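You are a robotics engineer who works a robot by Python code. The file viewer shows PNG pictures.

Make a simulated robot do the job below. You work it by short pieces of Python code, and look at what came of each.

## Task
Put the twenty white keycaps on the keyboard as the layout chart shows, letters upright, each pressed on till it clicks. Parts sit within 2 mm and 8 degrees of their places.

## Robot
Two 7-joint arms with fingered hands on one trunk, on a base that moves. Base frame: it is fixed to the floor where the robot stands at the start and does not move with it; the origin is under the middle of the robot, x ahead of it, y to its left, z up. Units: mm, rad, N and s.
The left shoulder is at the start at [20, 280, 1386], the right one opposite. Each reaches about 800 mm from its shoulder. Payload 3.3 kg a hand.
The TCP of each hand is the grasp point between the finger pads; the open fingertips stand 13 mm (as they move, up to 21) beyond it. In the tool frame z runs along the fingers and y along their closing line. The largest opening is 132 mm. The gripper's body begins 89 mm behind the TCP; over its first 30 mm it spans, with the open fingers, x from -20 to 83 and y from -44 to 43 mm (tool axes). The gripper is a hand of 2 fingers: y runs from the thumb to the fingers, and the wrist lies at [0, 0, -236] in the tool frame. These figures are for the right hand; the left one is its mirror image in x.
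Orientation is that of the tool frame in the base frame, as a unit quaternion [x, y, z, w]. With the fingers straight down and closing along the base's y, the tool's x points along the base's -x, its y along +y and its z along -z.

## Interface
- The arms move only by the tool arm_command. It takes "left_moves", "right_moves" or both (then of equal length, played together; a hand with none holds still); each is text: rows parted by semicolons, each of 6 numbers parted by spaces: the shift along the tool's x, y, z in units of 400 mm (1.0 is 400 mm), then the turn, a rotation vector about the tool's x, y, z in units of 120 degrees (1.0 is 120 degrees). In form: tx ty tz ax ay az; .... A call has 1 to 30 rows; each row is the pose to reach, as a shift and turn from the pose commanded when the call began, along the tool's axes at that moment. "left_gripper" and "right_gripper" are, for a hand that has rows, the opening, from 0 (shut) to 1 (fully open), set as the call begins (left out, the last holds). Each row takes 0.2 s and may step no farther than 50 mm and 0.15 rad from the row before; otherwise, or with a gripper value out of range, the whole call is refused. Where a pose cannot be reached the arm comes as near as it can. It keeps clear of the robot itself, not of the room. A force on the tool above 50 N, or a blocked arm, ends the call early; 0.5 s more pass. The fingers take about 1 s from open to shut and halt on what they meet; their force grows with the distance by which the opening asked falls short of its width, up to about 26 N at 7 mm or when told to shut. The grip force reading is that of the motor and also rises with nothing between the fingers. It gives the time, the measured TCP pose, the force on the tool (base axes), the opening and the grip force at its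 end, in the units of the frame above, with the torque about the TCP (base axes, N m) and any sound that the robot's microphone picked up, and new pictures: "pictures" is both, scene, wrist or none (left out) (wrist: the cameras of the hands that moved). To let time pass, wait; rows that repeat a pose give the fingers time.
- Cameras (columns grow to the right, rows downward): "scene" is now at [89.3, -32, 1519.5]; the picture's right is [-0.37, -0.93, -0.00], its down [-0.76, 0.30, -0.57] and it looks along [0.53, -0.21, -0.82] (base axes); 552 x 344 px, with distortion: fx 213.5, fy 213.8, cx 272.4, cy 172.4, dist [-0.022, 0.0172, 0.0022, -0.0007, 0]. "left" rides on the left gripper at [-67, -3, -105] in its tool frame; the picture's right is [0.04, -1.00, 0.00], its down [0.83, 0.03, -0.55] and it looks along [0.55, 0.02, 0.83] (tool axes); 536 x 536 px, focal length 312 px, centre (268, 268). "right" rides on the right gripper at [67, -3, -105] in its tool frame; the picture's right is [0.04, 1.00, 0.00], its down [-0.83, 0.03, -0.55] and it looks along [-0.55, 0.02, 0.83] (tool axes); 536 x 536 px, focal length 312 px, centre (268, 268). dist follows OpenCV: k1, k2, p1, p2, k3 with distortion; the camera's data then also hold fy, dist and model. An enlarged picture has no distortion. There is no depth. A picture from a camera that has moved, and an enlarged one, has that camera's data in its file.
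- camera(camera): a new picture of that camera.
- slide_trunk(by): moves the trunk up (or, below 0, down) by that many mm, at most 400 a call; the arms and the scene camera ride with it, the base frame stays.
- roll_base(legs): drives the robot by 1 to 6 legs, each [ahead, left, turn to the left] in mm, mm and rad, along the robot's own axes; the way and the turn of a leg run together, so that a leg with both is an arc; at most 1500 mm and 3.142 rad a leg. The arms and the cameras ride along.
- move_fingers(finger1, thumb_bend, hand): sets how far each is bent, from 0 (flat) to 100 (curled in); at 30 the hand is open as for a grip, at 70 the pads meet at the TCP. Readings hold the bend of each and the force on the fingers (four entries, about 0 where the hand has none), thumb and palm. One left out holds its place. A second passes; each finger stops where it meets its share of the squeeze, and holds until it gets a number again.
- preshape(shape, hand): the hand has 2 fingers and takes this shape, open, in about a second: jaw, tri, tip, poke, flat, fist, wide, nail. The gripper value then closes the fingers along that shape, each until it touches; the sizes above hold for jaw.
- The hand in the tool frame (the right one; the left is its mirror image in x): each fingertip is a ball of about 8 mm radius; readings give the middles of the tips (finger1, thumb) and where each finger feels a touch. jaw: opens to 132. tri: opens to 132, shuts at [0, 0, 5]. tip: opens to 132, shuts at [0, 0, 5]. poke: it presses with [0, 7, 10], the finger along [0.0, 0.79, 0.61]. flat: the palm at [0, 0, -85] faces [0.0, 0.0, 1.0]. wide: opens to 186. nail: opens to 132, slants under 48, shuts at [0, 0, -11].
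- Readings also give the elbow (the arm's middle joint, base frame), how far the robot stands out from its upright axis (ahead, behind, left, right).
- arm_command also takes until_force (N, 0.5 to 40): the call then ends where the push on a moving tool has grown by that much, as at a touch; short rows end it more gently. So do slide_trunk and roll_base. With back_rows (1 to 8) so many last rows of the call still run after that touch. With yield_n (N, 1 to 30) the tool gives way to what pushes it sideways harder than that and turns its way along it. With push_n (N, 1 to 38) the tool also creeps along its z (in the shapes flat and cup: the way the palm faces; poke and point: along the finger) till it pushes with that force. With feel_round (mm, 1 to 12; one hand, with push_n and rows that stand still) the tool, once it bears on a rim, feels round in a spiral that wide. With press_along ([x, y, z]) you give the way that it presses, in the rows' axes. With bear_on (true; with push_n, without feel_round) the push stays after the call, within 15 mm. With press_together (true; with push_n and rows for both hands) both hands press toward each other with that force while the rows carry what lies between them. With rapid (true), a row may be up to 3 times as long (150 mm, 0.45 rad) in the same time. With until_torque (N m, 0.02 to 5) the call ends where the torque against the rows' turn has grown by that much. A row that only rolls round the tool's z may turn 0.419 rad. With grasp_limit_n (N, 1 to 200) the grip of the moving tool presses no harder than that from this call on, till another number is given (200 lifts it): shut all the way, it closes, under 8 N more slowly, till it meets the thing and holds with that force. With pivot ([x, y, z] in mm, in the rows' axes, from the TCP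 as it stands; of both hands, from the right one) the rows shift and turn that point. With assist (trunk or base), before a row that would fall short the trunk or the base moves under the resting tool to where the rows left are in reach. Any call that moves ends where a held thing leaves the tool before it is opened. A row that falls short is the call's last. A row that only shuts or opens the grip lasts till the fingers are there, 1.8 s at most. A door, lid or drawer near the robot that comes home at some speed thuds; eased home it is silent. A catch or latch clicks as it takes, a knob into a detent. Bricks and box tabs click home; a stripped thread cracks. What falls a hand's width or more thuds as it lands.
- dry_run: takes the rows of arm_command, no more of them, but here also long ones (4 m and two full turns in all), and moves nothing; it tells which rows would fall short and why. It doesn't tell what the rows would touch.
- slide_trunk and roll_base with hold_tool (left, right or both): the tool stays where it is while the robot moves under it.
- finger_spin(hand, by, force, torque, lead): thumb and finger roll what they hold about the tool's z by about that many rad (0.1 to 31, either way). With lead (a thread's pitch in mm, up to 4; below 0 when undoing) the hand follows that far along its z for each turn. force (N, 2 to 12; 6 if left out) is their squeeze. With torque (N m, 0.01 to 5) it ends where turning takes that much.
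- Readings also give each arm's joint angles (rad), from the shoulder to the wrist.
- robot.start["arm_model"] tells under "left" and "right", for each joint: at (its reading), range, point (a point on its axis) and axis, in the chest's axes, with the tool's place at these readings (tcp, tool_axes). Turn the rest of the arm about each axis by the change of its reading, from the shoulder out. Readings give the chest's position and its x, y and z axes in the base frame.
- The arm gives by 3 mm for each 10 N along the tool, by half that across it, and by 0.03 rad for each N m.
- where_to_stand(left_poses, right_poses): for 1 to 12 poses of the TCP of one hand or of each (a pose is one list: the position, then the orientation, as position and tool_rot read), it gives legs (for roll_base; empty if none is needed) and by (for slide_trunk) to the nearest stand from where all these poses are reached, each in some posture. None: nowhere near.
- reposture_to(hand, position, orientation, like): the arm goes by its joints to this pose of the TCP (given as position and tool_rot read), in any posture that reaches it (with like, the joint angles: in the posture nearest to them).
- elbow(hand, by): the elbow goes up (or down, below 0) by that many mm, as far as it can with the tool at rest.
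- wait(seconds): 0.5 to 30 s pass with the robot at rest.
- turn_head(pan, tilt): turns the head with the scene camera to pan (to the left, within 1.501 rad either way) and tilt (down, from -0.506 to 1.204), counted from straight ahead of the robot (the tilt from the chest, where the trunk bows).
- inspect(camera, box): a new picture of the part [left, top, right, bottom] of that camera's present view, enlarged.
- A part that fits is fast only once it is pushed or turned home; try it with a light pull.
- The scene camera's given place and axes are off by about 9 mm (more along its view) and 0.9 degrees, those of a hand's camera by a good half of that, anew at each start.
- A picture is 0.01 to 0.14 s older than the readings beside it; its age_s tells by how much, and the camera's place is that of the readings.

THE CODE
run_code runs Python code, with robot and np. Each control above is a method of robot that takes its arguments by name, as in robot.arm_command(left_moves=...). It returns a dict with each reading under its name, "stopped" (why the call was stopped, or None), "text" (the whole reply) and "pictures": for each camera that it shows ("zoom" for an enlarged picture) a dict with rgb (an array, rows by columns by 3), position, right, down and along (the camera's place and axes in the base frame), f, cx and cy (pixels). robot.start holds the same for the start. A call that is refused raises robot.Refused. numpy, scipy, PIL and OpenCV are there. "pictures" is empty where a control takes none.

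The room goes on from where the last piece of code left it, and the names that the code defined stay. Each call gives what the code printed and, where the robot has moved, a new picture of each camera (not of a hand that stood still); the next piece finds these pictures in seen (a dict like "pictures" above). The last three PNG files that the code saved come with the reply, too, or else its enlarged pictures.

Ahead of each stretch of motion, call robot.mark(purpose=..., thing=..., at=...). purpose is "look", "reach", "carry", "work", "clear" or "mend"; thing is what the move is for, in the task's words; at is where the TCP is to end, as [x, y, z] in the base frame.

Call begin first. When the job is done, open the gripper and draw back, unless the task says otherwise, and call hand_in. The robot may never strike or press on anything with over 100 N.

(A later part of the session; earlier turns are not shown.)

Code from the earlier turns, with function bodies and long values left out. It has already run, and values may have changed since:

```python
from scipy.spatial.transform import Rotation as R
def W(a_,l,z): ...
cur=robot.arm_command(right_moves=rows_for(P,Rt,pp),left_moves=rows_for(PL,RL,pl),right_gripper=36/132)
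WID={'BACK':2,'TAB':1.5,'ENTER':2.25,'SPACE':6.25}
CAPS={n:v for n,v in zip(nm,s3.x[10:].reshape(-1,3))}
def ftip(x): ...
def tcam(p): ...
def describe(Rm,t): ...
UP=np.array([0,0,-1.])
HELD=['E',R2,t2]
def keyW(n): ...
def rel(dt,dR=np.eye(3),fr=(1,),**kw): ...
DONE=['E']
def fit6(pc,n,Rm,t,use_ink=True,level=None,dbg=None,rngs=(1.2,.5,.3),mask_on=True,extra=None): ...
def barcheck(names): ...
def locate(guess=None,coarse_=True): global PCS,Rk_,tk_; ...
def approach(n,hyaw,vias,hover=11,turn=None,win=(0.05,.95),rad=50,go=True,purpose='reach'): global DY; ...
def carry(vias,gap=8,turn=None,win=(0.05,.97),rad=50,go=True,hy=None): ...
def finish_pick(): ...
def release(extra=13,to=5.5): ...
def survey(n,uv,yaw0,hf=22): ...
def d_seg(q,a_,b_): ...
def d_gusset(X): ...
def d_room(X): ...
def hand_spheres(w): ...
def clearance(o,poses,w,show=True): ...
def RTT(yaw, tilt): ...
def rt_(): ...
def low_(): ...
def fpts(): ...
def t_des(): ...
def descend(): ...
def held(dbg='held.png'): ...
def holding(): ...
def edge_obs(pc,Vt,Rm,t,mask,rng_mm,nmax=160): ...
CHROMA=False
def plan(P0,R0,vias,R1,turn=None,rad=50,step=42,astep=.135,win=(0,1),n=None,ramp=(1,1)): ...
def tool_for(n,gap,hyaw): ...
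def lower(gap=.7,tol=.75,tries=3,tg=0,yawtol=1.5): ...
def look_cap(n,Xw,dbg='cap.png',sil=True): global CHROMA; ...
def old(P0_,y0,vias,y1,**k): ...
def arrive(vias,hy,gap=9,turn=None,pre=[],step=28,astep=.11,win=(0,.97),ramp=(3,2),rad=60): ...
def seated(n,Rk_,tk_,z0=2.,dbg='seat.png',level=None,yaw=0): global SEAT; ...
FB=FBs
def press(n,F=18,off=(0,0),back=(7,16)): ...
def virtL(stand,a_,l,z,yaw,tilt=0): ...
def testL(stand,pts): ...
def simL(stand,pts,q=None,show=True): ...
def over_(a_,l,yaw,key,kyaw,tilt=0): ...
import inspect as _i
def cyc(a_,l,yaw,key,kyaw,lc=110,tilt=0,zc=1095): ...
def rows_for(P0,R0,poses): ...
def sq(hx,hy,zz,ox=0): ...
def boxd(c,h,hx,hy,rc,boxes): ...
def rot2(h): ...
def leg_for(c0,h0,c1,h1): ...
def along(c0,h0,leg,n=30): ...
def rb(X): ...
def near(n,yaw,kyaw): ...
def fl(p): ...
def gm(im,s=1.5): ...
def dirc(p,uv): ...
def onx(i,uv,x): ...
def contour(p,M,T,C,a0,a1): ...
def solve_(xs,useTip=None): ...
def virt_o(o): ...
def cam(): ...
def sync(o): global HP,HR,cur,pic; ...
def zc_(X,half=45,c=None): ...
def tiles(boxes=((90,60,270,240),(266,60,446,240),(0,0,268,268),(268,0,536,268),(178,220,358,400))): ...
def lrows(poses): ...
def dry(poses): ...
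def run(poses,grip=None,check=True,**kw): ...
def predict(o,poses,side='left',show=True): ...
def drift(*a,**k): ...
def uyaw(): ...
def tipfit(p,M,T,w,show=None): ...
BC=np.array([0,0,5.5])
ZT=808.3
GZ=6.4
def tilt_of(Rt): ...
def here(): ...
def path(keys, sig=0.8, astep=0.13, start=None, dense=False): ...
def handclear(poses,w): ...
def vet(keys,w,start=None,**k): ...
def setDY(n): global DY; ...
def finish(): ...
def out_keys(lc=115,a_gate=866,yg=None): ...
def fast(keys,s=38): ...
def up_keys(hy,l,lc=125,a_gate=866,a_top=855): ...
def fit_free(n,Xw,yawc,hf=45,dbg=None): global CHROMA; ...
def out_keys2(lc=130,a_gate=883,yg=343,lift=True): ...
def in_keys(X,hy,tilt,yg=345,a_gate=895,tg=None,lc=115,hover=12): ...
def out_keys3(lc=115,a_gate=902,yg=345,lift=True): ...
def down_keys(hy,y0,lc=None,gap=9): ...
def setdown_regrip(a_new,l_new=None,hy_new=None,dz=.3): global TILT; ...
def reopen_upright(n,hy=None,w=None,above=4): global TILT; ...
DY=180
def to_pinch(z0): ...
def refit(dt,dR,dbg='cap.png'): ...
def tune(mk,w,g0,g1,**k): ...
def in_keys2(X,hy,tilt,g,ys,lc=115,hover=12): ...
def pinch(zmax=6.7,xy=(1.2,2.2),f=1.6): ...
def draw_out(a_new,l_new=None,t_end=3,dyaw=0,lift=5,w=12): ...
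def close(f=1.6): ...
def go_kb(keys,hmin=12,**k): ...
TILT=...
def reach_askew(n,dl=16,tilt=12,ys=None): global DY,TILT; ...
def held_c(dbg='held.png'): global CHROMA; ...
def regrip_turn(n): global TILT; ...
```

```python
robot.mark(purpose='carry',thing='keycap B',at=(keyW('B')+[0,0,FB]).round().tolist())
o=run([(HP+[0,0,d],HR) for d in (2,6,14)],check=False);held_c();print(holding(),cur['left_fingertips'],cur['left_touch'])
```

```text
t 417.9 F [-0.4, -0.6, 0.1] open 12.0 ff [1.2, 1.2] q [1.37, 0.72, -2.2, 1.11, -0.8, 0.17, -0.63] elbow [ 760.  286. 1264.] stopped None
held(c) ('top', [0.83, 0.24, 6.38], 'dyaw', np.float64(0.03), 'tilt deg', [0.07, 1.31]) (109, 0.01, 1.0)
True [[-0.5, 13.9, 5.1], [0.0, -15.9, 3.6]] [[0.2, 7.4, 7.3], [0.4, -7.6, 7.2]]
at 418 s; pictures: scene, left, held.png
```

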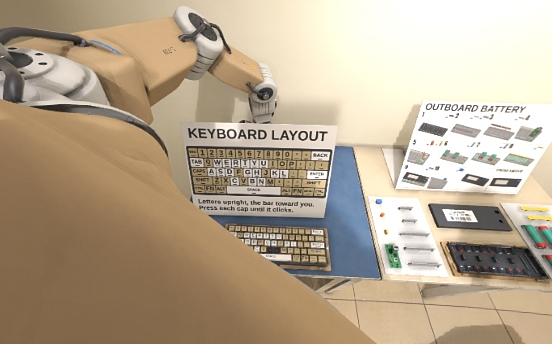

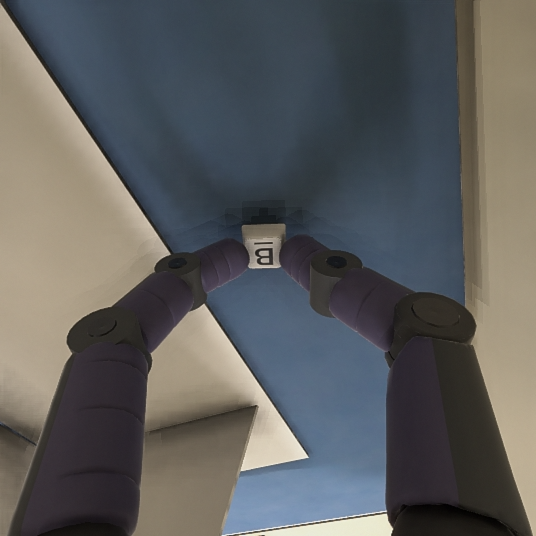

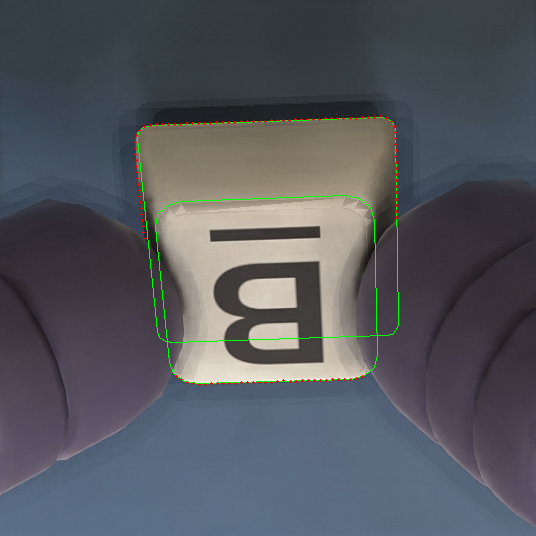

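```python
keys=out_keys(lc=110)[1:]+fast(down_keys(360,uyaw(),lc=110))
go_kb(keys,13)
```

```text
hand: chart, wall, strut [21.2 30.3 86.5] at [11.7  2.7 13.3]
pred q [ 1.27  0.24 -2.11  2.15 -1.2  -0.58  2.63] maxerr 0.1 elbow [ 707.  164. 1230.] q7 -0.62 2.65 q3min -2.2 q4max 2.36 q5min -1.45
rows 26 hand (21.2, 11, 'chart', [0.0, 14.0, 5.0]) arm (36.3, 2, 'wall', 0)
['every row is in reach']
t 423.4 F [0.1, -1.2, -0.8] open 11.7 ff [1.0, 0.9] q [1.32, 0.21, -2.19, 2.18, -1.13, -0.58, 2.67] elbow [ 702.  149. 1246.] stopped None
   at [520.74 120.61 860.09] yaw 0.0 aim [519.1  121.33 859.2 ]
bars 17 rms mm 0.016
kb [575.7  250.1  834.43]
held ('top', [0.68, 0.45, 6.73], 'dyaw', np.float64(0.15), 'tilt deg', [0.08, 1.58]) (105, 0.009, 0.96)
cap base off stem [ 0.25  1.68 10.91] yaw 0.10 tilt [1.82 0.32] finger gaps [11.43 11.29]
at 423 s; pictures: scene, left, held.png
```

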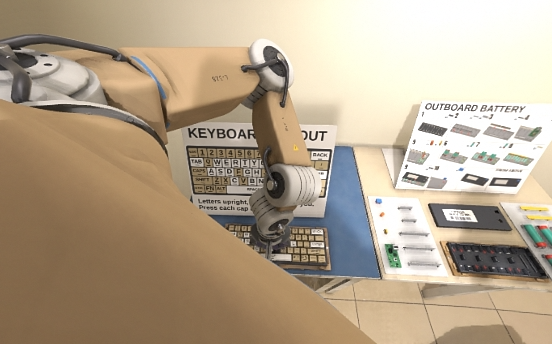

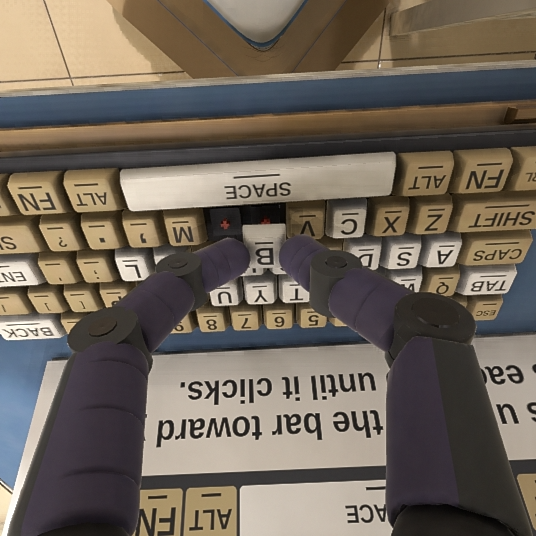

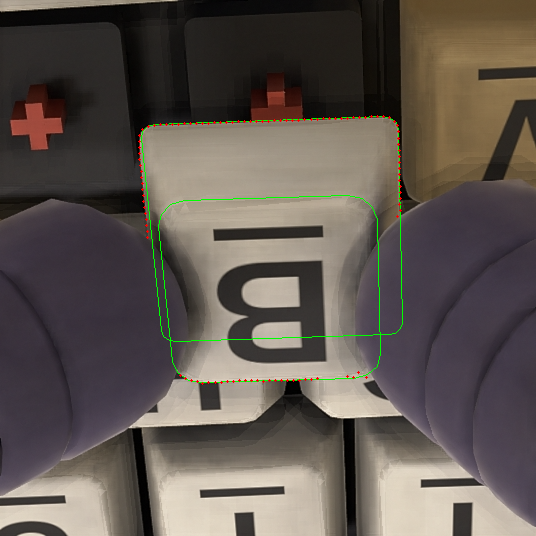

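```python
finish()
```

```text
cap base off stem [ 0.25  1.68 10.91] yaw 0.10 tilt [1.82 0.32] finger gaps [11.43 11.29]
t 424.3 F [1.2, 0.2, -0.4] open 11.7 ff [1.1, 1.0] q [1.26, 0.23, -2.16, 2.14, -1.16, -0.61, 2.62] elbow [ 700.  159. 1228.] stopped None
bars 14 rms mm 0.042
   asked [ -0.24  -1.68 -10.59] got [-0.17 -2.19 -9.4 ]
held ('top', [0.72, 0.46, 6.68], 'dyaw', np.float64(0.03), 'tilt deg', [0.18, 1.45]) (108, 0.009, 0.99)
cap base off stem [ 0.1  -0.58  1.56] yaw -0.05 tilt [1.64 0.46] finger gaps [2.02 1.91]
aligned True
t 426.6 F [-0.7, 0.3, 0.0] open 23.4 ff [0.0, 0.1] q [1.27, 0.23, -2.15, 2.15, -1.17, -0.6, 2.64] elbow [ 703.  160. 1232.] stopped None
bars 16 rms mm 0.012
B top off place [ 0.19  0.57 -0.54] yaw 0.05 tilt [ 0.02 -1.09] (160, 0.05, 0.72)
 bar B [0.18 0.35 0.06] slope [0.02 0.5 ]
NOT pressed
at 427 s; pictures: scene, left, held.png, seat.png
```

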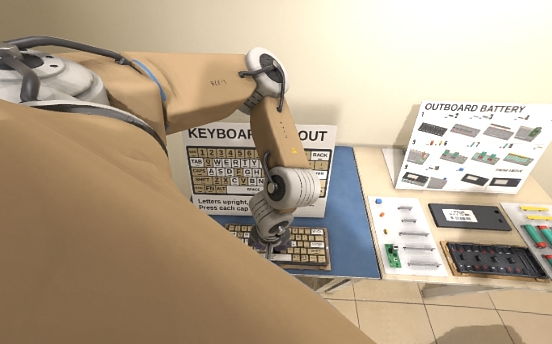

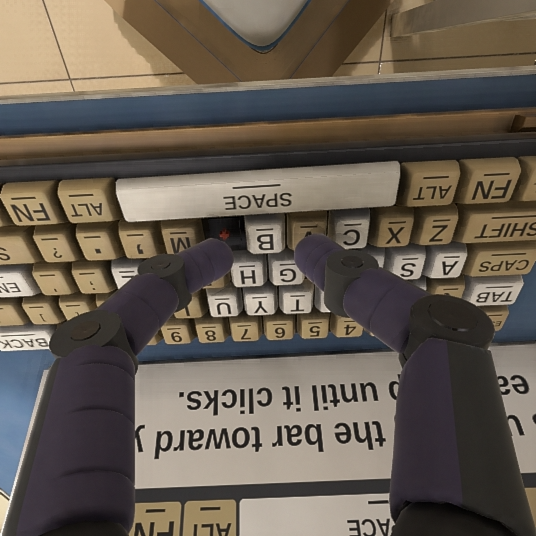

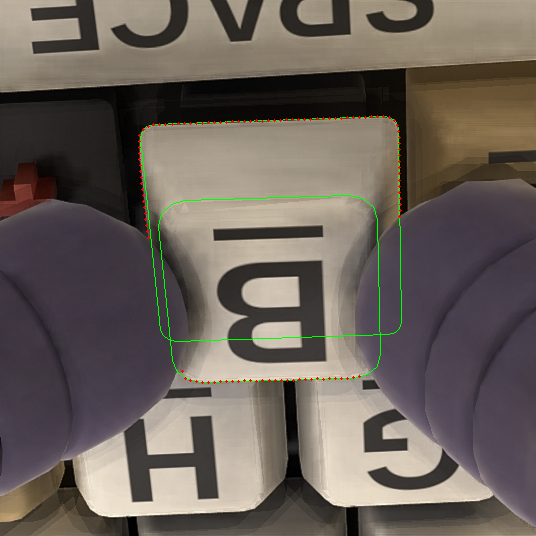

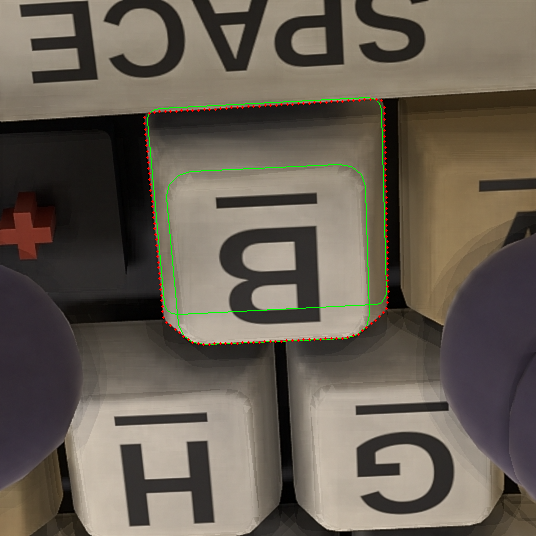

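```python
o=press('B');locate();barcheck(['B']);print(DONE)
```

```text
tips over key [0.4  0.4  5.22] mid 0.7
t 430.1 F [-0.7, 0.3, 0.1] open 0.0 ff [0.0, 0.1] q [1.29, 0.24, -2.14, 2.18, -1.19, -0.59, 2.66] elbow [ 706.  160. 1233.] stopped None
   > a touch in row 8; it went on from row 12
   > heard: snap
bars 16 rms mm 0.014
 bar B not seen
['E', 'R', 'BACK', 'C', 'A', 'TAB', 'W', 'S', 'G', 'SPACE', 'H', 'L', 'U', 'T', 'D', 'Y', 'K', 'ENTER', 'B']
at 430 s; pictures: scene, left, 1643_zoom.png, 1644_zoom.png, 1645_zoom.png
```

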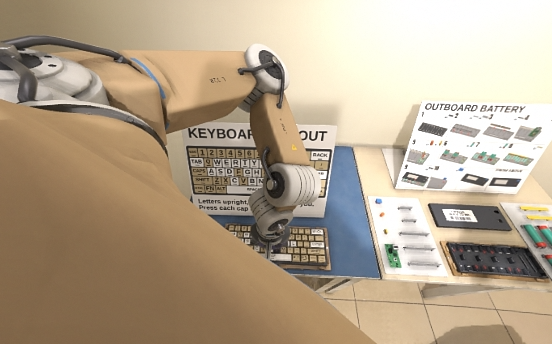

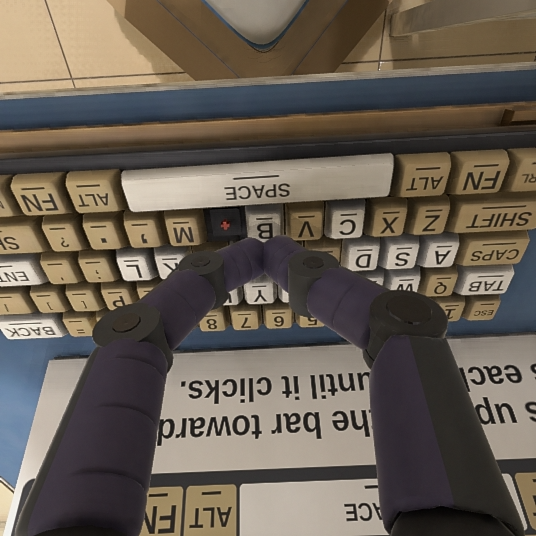

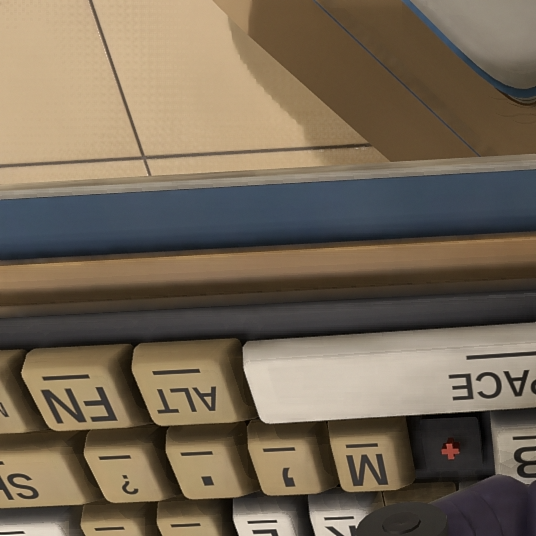

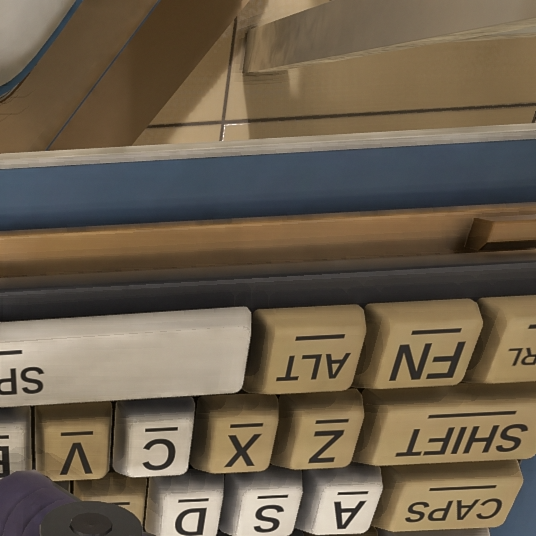

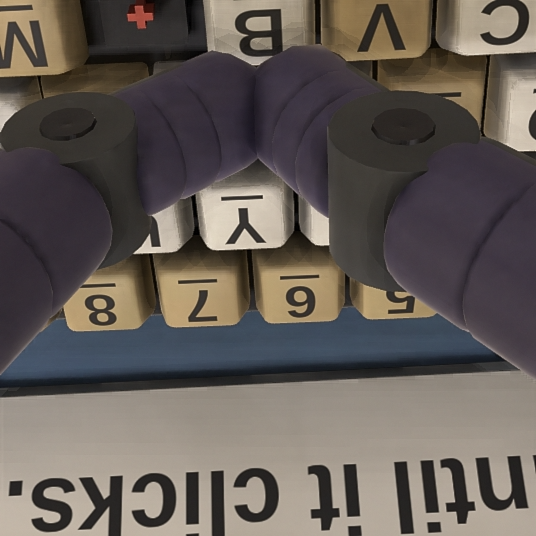

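```python
reach_askew('N',dl=17,tilt=12)
```

```text
best (np.float64(19.99911512394408), (892, 908))
hand: chart, wall, strut [20.7 13.3 61.8] at [18.  25.7 25.7]
pred q [ 1.44  1.12 -2.51  1.27 -0.36  0.07  0.7 ] maxerr 0.1 elbow [ 750.  406. 1290.] q7 0.6 2.64 q3min -2.53 q4max 2.37 q5min -1.45
rows 26 hand (13.3, 25, 'wall', [-5.0, 46.0, -46.0]) arm (31.5, 25, 'wall', 0)
['every row is in reach']
t 436.3 F [-0.3, 0.4, 0.0] open 26.6 ff [0.1, 0.0] q [1.25, 1.23, -2.12, 1.29, -0.54, -0.0, 0.53] elbow [ 740.  431. 1278.] stopped None
   at [915.93 330.36 830.13] yaw -21.2 aim [917.43 331.41 827.41]
[915.93 330.36 830.13 338.84  11.86]
N ('top', [0.83, 1.16, 22.46], 'dyaw', np.float64(252.72), 'tilt deg', [11.77, 0.15]) (160, 0.005, 1.0) world [919.88 330.01 807.98]
[ 0.47  1.16 15.26]
at 436 s; pictures: scene, left, cap.png
```

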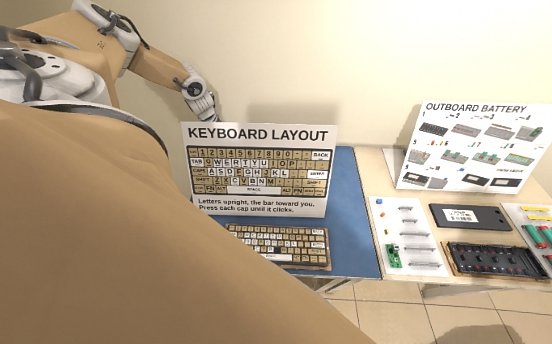

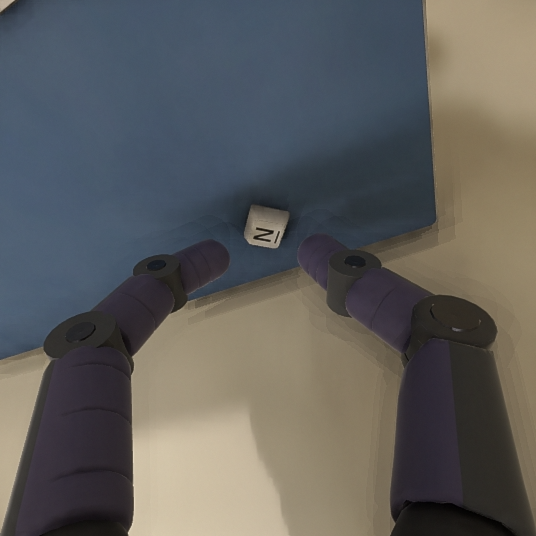

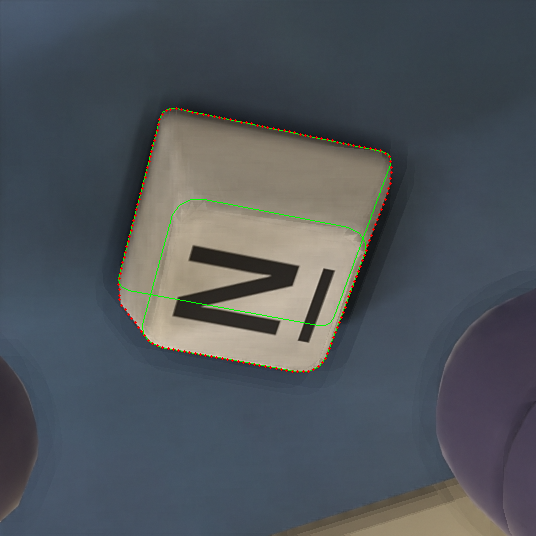

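```python
GZ=6.1;pinch(zmax=6.7,xy=(1.3,2.0));GZ=6.4
```

```text
t 437.1 F [0.0, -0.1, 0.6] open 26.6 ff [0.0, 0.1] q [1.2, 1.18, -2.12, 1.24, -0.49, 0.01, 0.54] elbow [ 742.  422. 1268.] stopped None
N ('top', [0.95, 1.73, 7.51], 'dyaw', np.float64(252.7), 'tilt deg', [12.08, -0.01]) (160, 0.012, 0.99) world [919.22 330.75 808.48]
   off the wanted pinch [0.51 1.73 0.73]
t 437.6 F [0.8, -0.3, -0.1] open 26.9 ff [0.0, 0.3] q [1.19, 1.18, -2.12, 1.23, -0.48, 0.02, 0.54] elbow [ 742.  422. 1268.] stopped None
N ('top', [0.28, -0.01, 6.79], 'dyaw', np.float64(252.73), 'tilt deg', [12.09, -0.02]) (160, 0.011, 0.99) world [919.01 331.47 809.23]
   off [ 0.01 -0.01 -0.11]
ff [0.0, 0.0, 0.1, 0.0, 0.3, 0.0]
t 438.7 F [-0.2, -0.1, 0.2] open 11.7 ff [1.5, 1.5] q [1.2, 1.18, -2.12, 1.23, -0.48, 0.02, 0.54] elbow [ 742.  422. 1268.] stopped None
held(c) ('top', [0.06, -0.72, 6.85], 'dyaw', np.float64(259.95), 'tilt deg', [-0.04, 0.23]) (107, 0.01, 1.0)
holding True [[1.2, 7.6, 6.7], [-2.4, -6.9, 7.2]] [[0.5, 14.2, 4.8], [0.3, -12.4, 5.2]]
at 439 s; pictures: scene, left, cap.png, held.png
```

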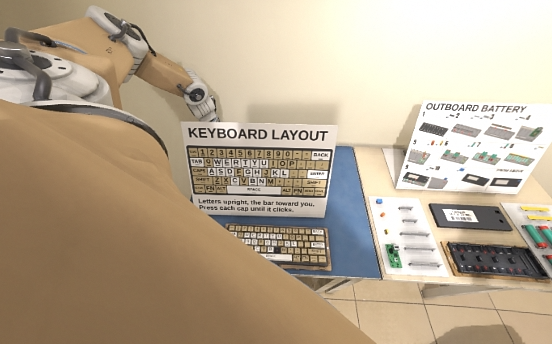

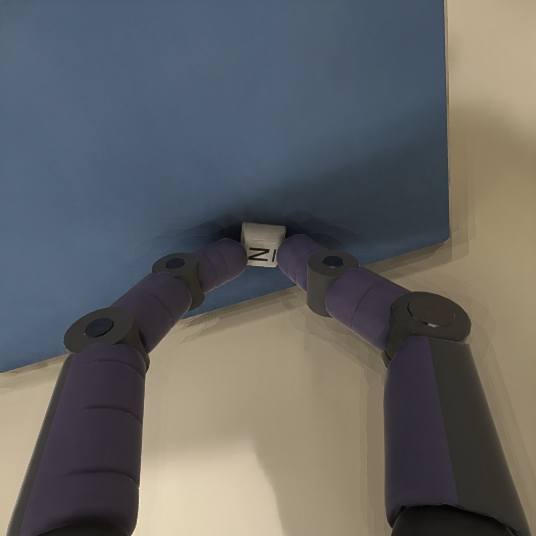

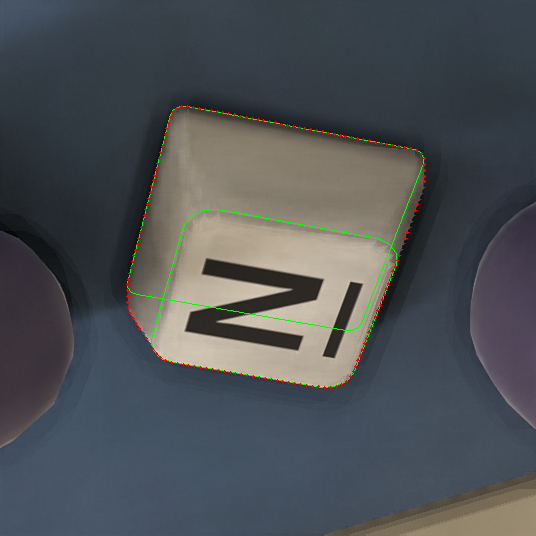

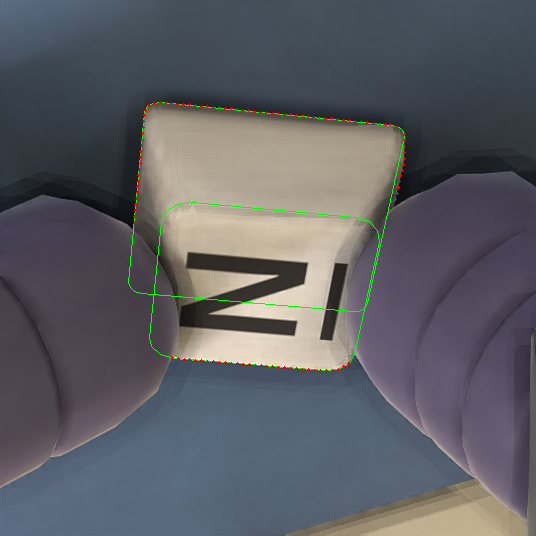

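```python
draw_out(870,l_new=332,t_end=3,dyaw=10,lift=3.5)
```

```text
hand: chart, wall, strut [26.3 14.2 29.6] at [5.7 0.  5.7]
pred q [ 1.23  1.17 -2.09  1.31 -0.69  0.03  0.76] maxerr 0.1 elbow [ 745.  420. 1270.] q7 0.55 0.76 q3min -2.11 q4max 1.31 q5min -0.7
rows 6 hand (17.2, 0, 'wall', [-5.0, 45.0, -46.0]) arm (25.7, 5, 'chart', 1)
['every row is in reach']
t 440.2 F [-0.1, -0.6, 0.2] open 12.4 ff [1.4, 1.4] q [1.22, 1.18, -2.08, 1.3, -0.69, 0.03, 0.74] elbow [ 742.  420. 1270.] stopped None
   at [873.51 333.42 816.79] yaw -11.2 aim [870.   332.   817.62]
held(c) ('top', [0.2, -0.68, 6.6], 'dyaw', np.float64(260.23), 'tilt deg', [-2.39, 0.21]) (103, 0.009, 1.0)
cap base at [872.41 333.02 802.17] True
[872.41 333.02 249.  ]
at 440 s; pictures: scene, left, held.png
```

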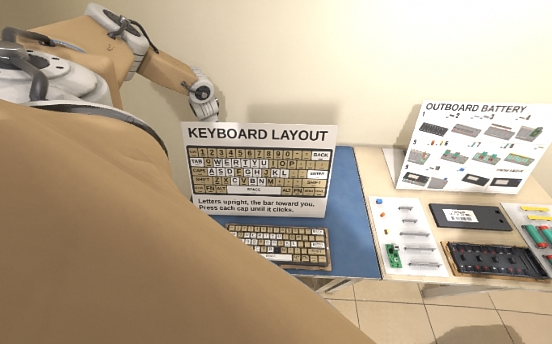

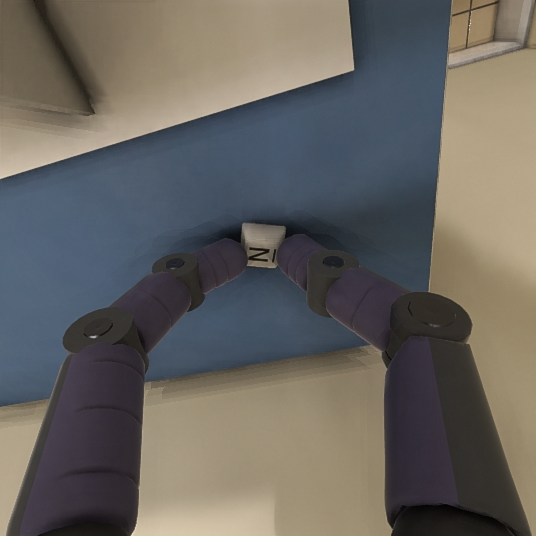

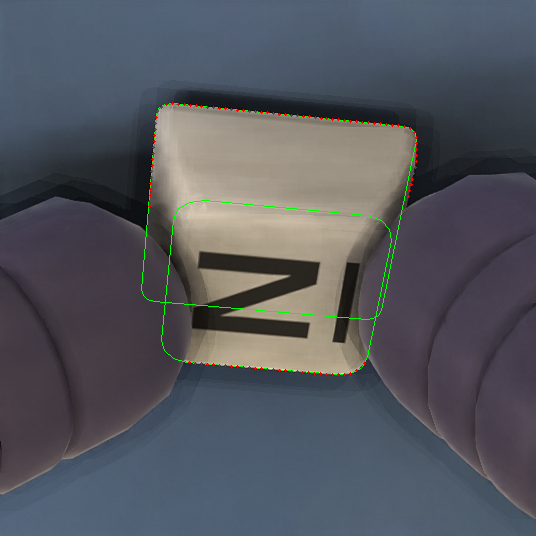

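```python
Rm,t=regrip_turn('N')
pinch(zmax=6.6)
```

```text
pred q [ 1.46  1.08 -2.46  1.28 -0.59  0.19 -0.87] maxerr 0.2 elbow [ 757.  396. 1289.] q7 -0.87 0.75 q3min -2.46 q4max 1.28 q5min -0.75
rows 16 hand (21.6, 12, 'wall', [0.0, 45.0, -46.0]) arm (28.6, 0, 'chart', 1)
t 444.4 F [0.1, -0.4, -0.1] open 24.3 ff [0.1, 0.0] q [1.34, 1.15, -2.22, 1.27, -0.7, 0.13, -0.96] elbow [ 746.  411. 1279.] stopped None
   at [869.38 335.13 826.83] yaw -110.8 aim [872.41 333.02 826.7 ]
DY 0
N ('top', [-0.24, 0.78, 17.9], 'dyaw', np.float64(-0.89), 'tilt deg', [0.01, 0.25]) (160, 0.032, 1.0) world [869.94 334.66 808.93]
t 445.2 F [-0.1, 0.6, 2.2] open 24.9 ff [1.2, 1.1] q [1.29, 1.12, -2.22, 1.24, -0.66, 0.14, -0.97] elbow [ 746.  405. 1272.] stopped None
N ('top', [2.17, 0.2, 6.12], 'dyaw', np.float64(0.27), 'tilt deg', [0.3, -0.23]) (160, 0.025, 1.0) world [868.95 333.51 807.12]
   off the wanted pinch [ 2.17  0.2  -0.28]
t 445.7 F [-0.8, -0.2, 3.7] open 25.5 ff [3.0, 0.3] q [1.29, 1.12, -2.22, 1.23, -0.66, 0.15, -0.98] elbow [ 747.  401. 1272.] stopped None
N ('top', [0.79, -0.4, 6.05], 'dyaw', np.float64(0.22), 'tilt deg', [0.39, -0.16]) (160, 0.025, 1.0) world [868.9  332.83 808.6 ]
   off [ 0.79 -0.4  -0.35]
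ff [3.0, 0.0, 0.0, 0.0, 0.3, 0.0]
t 447.0 F [-1.0, -0.4, 3.2] open 10.0 ff [3.3, 1.8] q [1.29, 1.13, -2.22, 1.24, -0.66, 0.14, -0.98] elbow [ 745.  406. 1272.] stopped None
held(c) ('top', [0.07, -1.43, 6.43], 'dyaw', np.float64(-0.12), 'tilt deg', [0.37, -0.1]) (103, 0.01, 1.0)
holding True [[-0.6, 10.2, 8.9], [0.0, -5.7, 6.8]] [[0.3, 14.8, 4.1], [-0.6, -12.5, 4.7]]
at 447 s; pictures: scene, left, cap.png, held.png
```

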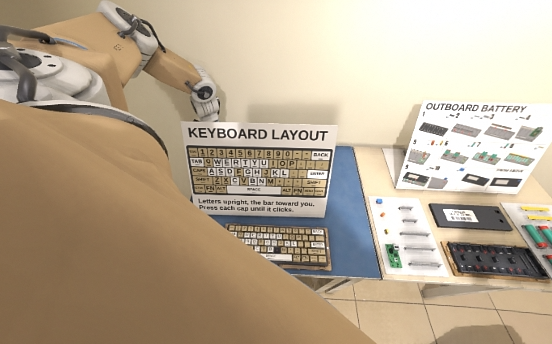

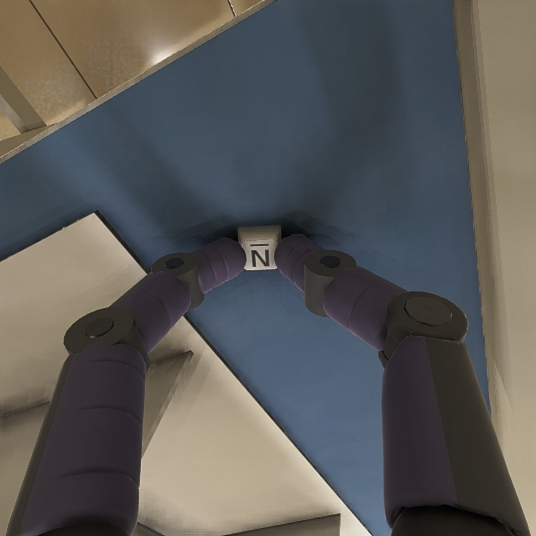

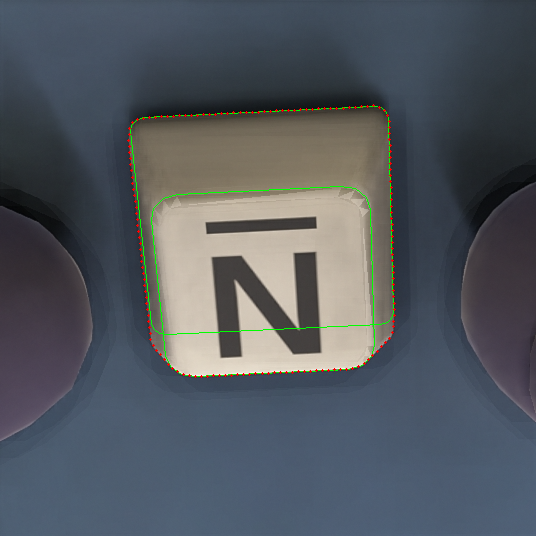

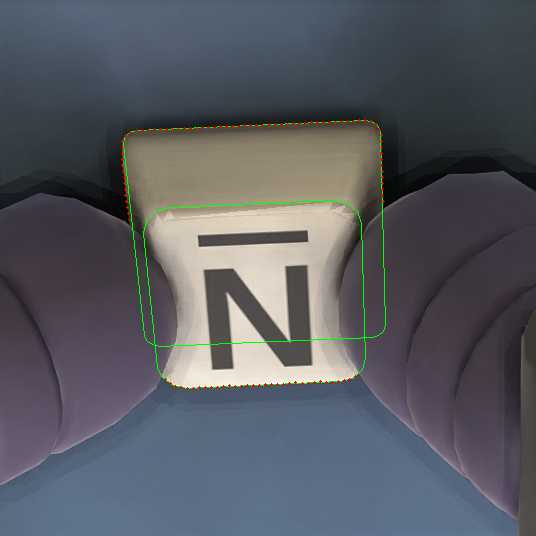

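```python
robot.mark(purpose='carry',thing='keycap N',at=(keyW('N')+[0,0,FB]).round().tolist())
o=run([(HP+[0,0,d],HR) for d in (2,6,14)],check=False);held_c();print(holding(),cur['left_fingertips'],cur['left_touch'])
keys=out_keys(lc=115)[1:]+fast(down_keys(360,uyaw(),lc=115));pp,hc,ac,ok=vet(keys,12)
```

```text
t 448.1 F [-0.2, -1.2, -0.1] open 9.5 ff [1.7, 1.7] q [1.34, 1.16, -2.21, 1.28, -0.7, 0.13, -0.99] elbow [ 747.  411. 1284.] stopped None
held(c) ('top', [0.05, -1.1, 7.14], 'dyaw', np.float64(-0.01), 'tilt deg', [0.65, 0.07]) (104, 0.012, 1.0)
True [[-0.3, 14.9, 5.9], [-0.6, -12.5, 4.7]] [[0.4, 7.6, 8.0], [-0.6, -6.0, 6.5]]
hand: chart, wall, strut [21.7 28.2 49.4] at [13.3  0.   0. ]
pred q [ 1.33  0.17 -2.16  2.11 -1.13 -0.52  2.64] maxerr 0.2 elbow [ 701.  144. 1244.] q7 -1.0 2.66 q3min -2.29 q4max 2.32 q5min -1.45
rows 28 hand (23.8, 13, 'chart', [0.0, 14.0, 5.0]) arm (33.3, 0, 'wall', 0)
['every row is in reach']
at 448 s; pictures: scene, left, held.png
```

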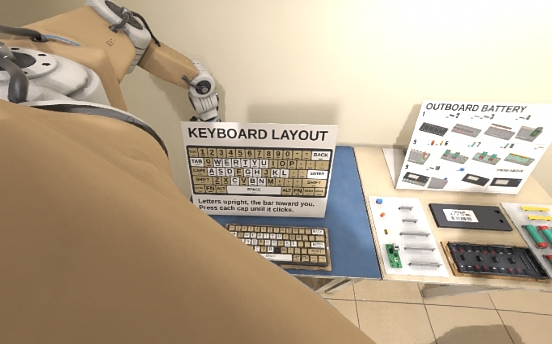

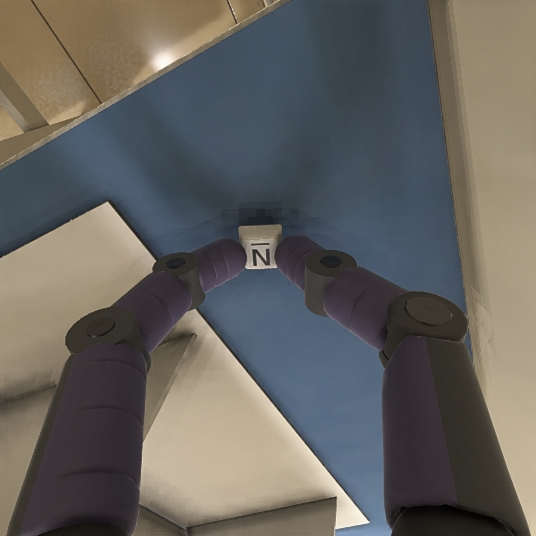

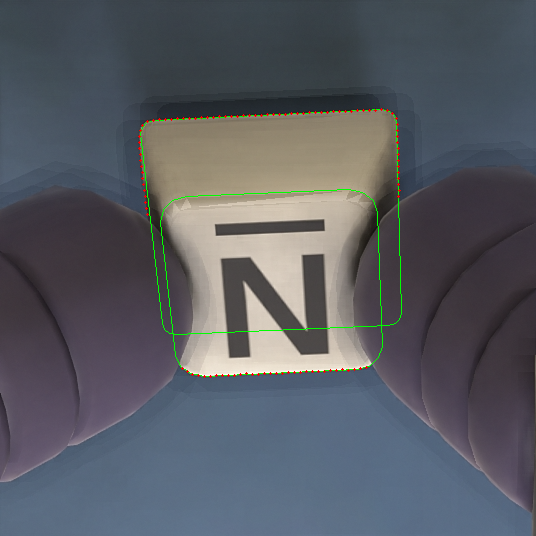

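```python
rel(np.zeros(3),np.eye(3),(1,),grasp_limit_n=1.25);held_c();print(holding(),cur['left_fingertips'],cur['left_touch'])
```

```text
t 448.5 F [0.0, -0.2, 0.3] open 9.6 ff [1.6, 1.6] q [1.34, 1.16, -2.21, 1.28, -0.7, 0.13, -0.99] elbow [ 747.  411. 1284.] stopped None
held(c) ('top', [0.04, -1.13, 7.17], 'dyaw', np.float64(-0.0), 'tilt deg', [0.65, 0.13]) (105, 0.012, 1.0)
True [[-0.3, 14.9, 5.9], [-0.6, -12.5, 4.7]] [[-0.1, 7.9, 7.9], [0.3, -6.1, 6.4]]
at 449 s; pictures: scene, held.png
```

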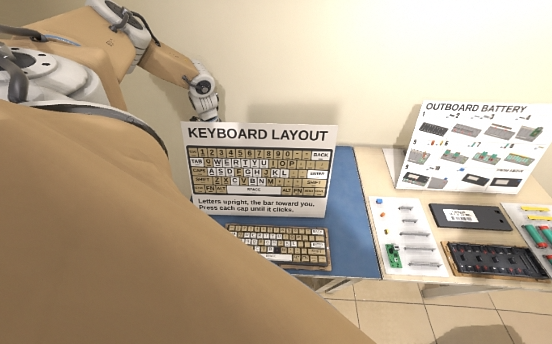

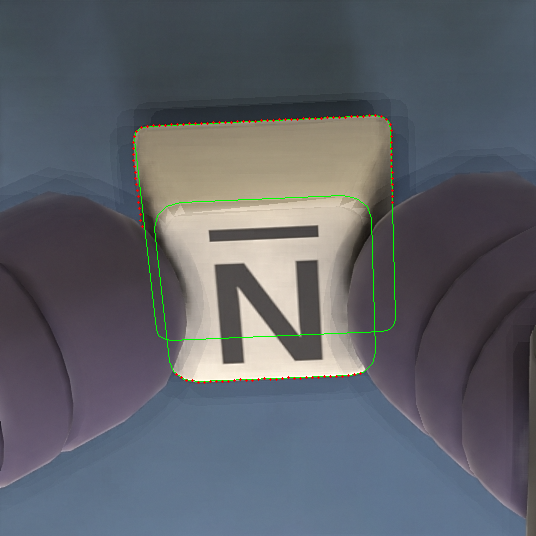

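```python
keys=out_keys(lc=115)[1:]+fast(down_keys(360,uyaw(),lc=115));go_kb(keys,13)
```

```text
hand: chart, wall, strut [22.3 28.4 49.6] at [13.  0.  0.]
pred q [ 1.33  0.17 -2.16  2.11 -1.13 -0.52  2.64] maxerr 0.2 elbow [ 701.  144. 1244.] q7 -1.0 2.66 q3min -2.29 q4max 2.33 q5min -1.45
rows 28 hand (23.9, 12, 'chart', [0.0, 13.0, 5.0]) arm (33.3, 0, 'wall', 0)
['every row is in reach']
t 455.1 F [0.3, -0.1, 0.6] open 9.9 ff [1.1, 1.0] q [1.32, 0.18, -2.17, 2.11, -1.13, -0.54, 2.64] elbow [ 698.  141. 1245.] stopped None
   at [517.67 102.79 857.2 ] yaw -0.2 aim [518.38 103.81 859.2 ]
bars 15 rms mm 0.011
kb [574.39 248.28 834.03]
   (with print ('top', [-0.23, -0.92, 7.74], 'dyaw', np.float64(-0.08), 'tilt deg', [0.83, -2.54]) (103, 0.013, 0.91) )
held ('top', [-0.15, -1.02, 7.92], 'dyaw', np.float64(0.72), 'tilt deg', [-1.61, -1.06]) (103, 0.014, 0.97)
cap base off stem [-1.02  0.94  7.16] yaw 0.45 tilt [-0.59 -1.43] finger gaps [8.94 8.68]
at 455 s; pictures: scene, left, held.png
```

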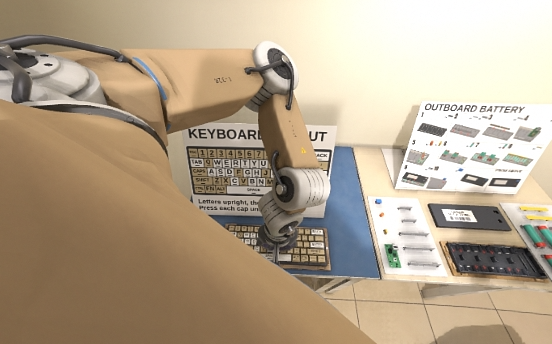

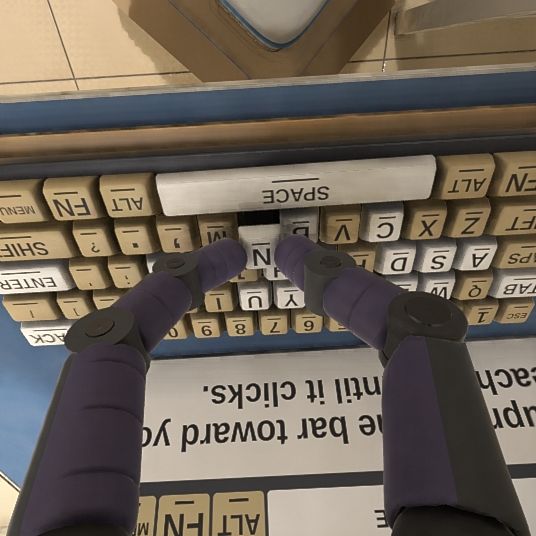

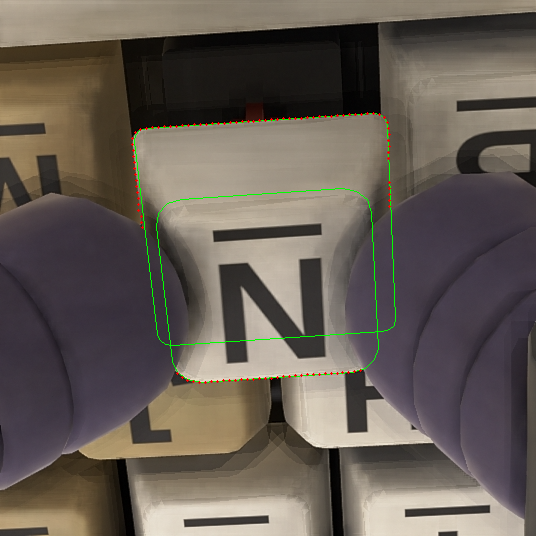

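```python
exec(_i.getsource(held).replace('q[2]<.93','q[2]<.85'))
held();barcheck(['B','ENTER']);ok=lower();print('aligned',ok)
if ok: release();barcheck(['N'])
```

```text
held ('top', [-0.28, -0.92, 7.84], 'dyaw', np.float64(-0.09), 'tilt deg', [0.8, -2.57]) (103, 0.022, 0.94)
 bar B [ 0.   -0.01  0.  ] slope [-0.11  0.48]
 bar ENTER not seen
cap base off stem [-0.91  0.73  7.24] yaw -0.36 tilt [-2.09  0.98] finger gaps [8.94 8.68]
t 456.1 F [0.0, -0.8, -0.5] open 9.9 ff [0.9, 0.9] q [1.3, 0.18, -2.18, 2.08, -1.11, -0.55, 2.61] elbow [ 697.  146. 1238.] stopped None
bars 15 rms mm 0.067
   asked [ 0.91 -0.74 -7.98] got [ 1.78  0.28 -8.37]
held ('top', [-0.27, -0.92, 7.83], 'dyaw', np.float64(-0.07), 'tilt deg', [0.82, -2.62]) (105, 0.013, 1.0)
cap base off stem [ 0.84  1.   -1.12] yaw 0.14 tilt [-2.05  1.  ] finger gaps [0.6  0.28]
t 456.8 F [0.4, -0.1, 0.4] open 9.9 ff [1.0, 0.9] q [1.3, 0.18, -2.18, 2.08, -1.11, -0.55, 2.62] elbow [ 698.  142. 1240.] stopped None
bars 14 rms mm 0.010
   asked [-0.71 -0.85  0.36] got [-0.98 -0.87  0.49]
held ('top', [-0.25, -0.91, 7.81], 'dyaw', np.float64(-0.04), 'tilt deg', [0.85, -2.55]) (105, 0.013, 1.0)
cap base off stem [-0.15  0.11 -0.61] yaw 0.19 tilt [-2.    1.04] finger gaps [1.08 0.77]
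aligned True
t 458.3 F [-0.7, -0.2, -0.1] open 21.6 ff [0.0, 0.0] q [1.31, 0.18, -2.17, 2.1, -1.12, -0.54, 2.63] elbow [ 699.  143. 1242.] stopped None
bars 15 rms mm 0.010
N top off place [ 0.1   0.6  -0.13] yaw 0.18 tilt [ 0.23 -0.53] (149, 0.042, 0.78)
 bar N [0.09 0.58 0.23] slope [0.04 0.5 ]
at 458 s; pictures: scene, left, held.png, seat.png
```

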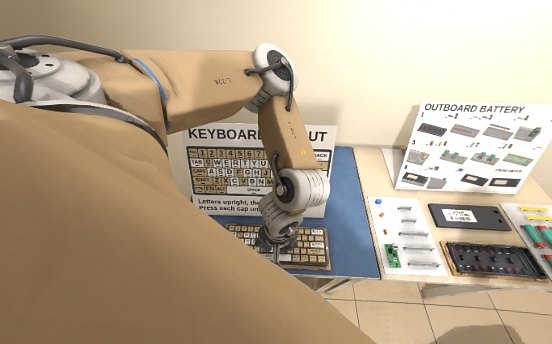

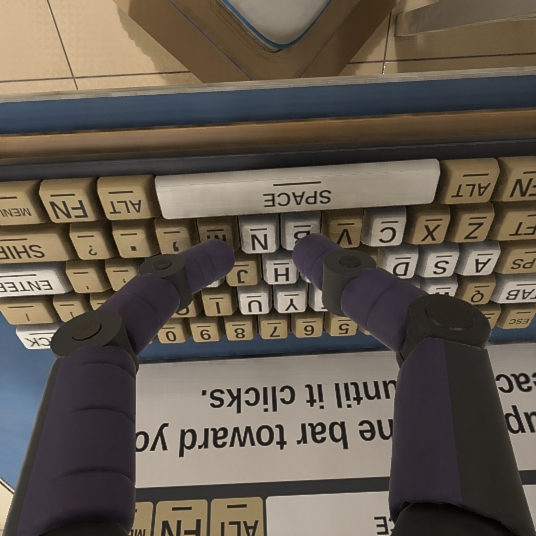

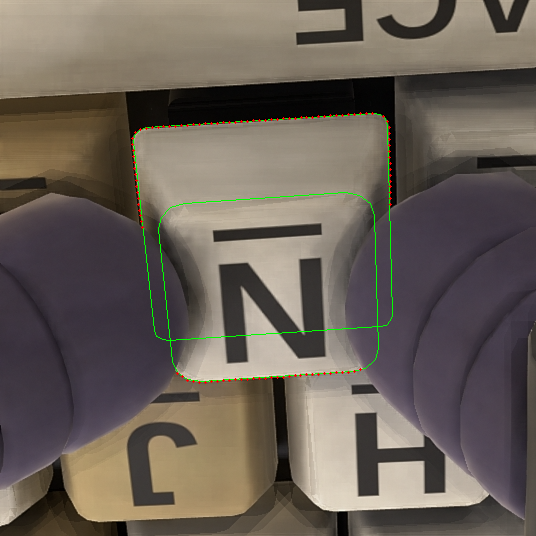

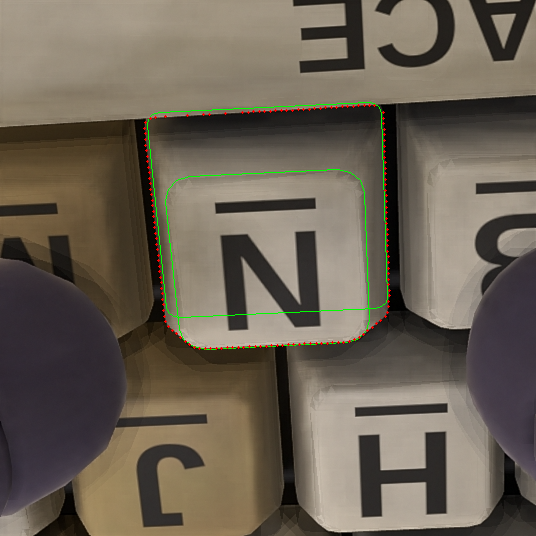

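```python
o=press('N');print(DONE,len(DONE))
```

```text
tips over key [-1.92  0.52  5.85] mid 0.0
t 461.3 F [0.7, 0.8, -0.1] open 0.1 ff [0.0, 0.1] q [1.32, 0.18, -2.15, 2.12, -1.15, -0.52, 2.66] elbow [ 699.  144. 1244.] stopped None
   > a touch in row 9; it went on from row 12
   > heard: snap
['E', 'R', 'BACK', 'C', 'A', 'TAB', 'W', 'S', 'G', 'SPACE', 'H', 'L', 'U', 'T', 'D', 'Y', 'K', 'ENTER', 'B', 'N'] 20
at 461 s; pictures: scene, left
```

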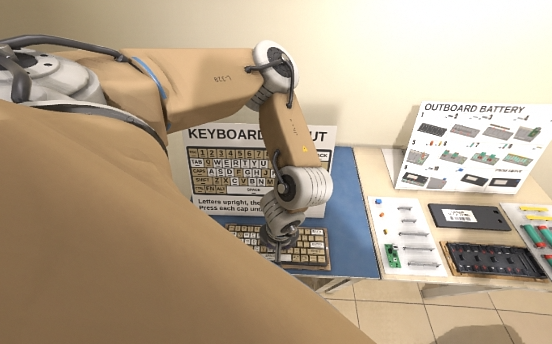

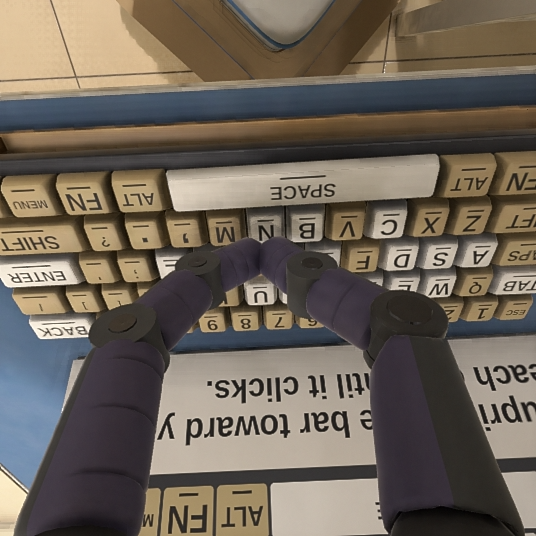

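```python
TILT=0;h=here();keys=[(h[0]+4,h[1]-14,h[2]+45,358,0,30),(540,20,1015,350,0,40)]
pp,hc,ac,ok=vet(keys,132);assert ok
robot.mark(purpose='clear',thing='keycap N',at=W(540,20,1015).round().tolist())
o=run(pp,grip=132,grasp_limit_n=200)
```

```text
hand: chart, wall, strut [116.6 361.  117.2] at [0.  6.7 0. ]
pred q [ 1.76  0.15 -1.84  2.13 -1.27  0.03  2.53] maxerr 0.0 elbow [ 699.  128. 1379.] q7 2.53 2.68 q3min -2.13 q4max 2.2 q5min -1.27
rows 7 hand (119.5, 0, 'chart', [0.0, 74.0, 5.0]) arm (155.2, 0, 'chart', 11)
['every row is in reach']
t 463.3 F [-0.5, 0.2, -1.2] open 131.4 ff [0.1, 0.1] q [1.81, 0.13, -1.89, 2.16, -1.21, 0.03, 2.57] elbow [ 695.  127. 1393.] stopped None
   at [ 540.23   18.81 1014.44] yaw -10.0 aim [ 540.   20. 1015.]
at 463 s; pictures: scene, left
```

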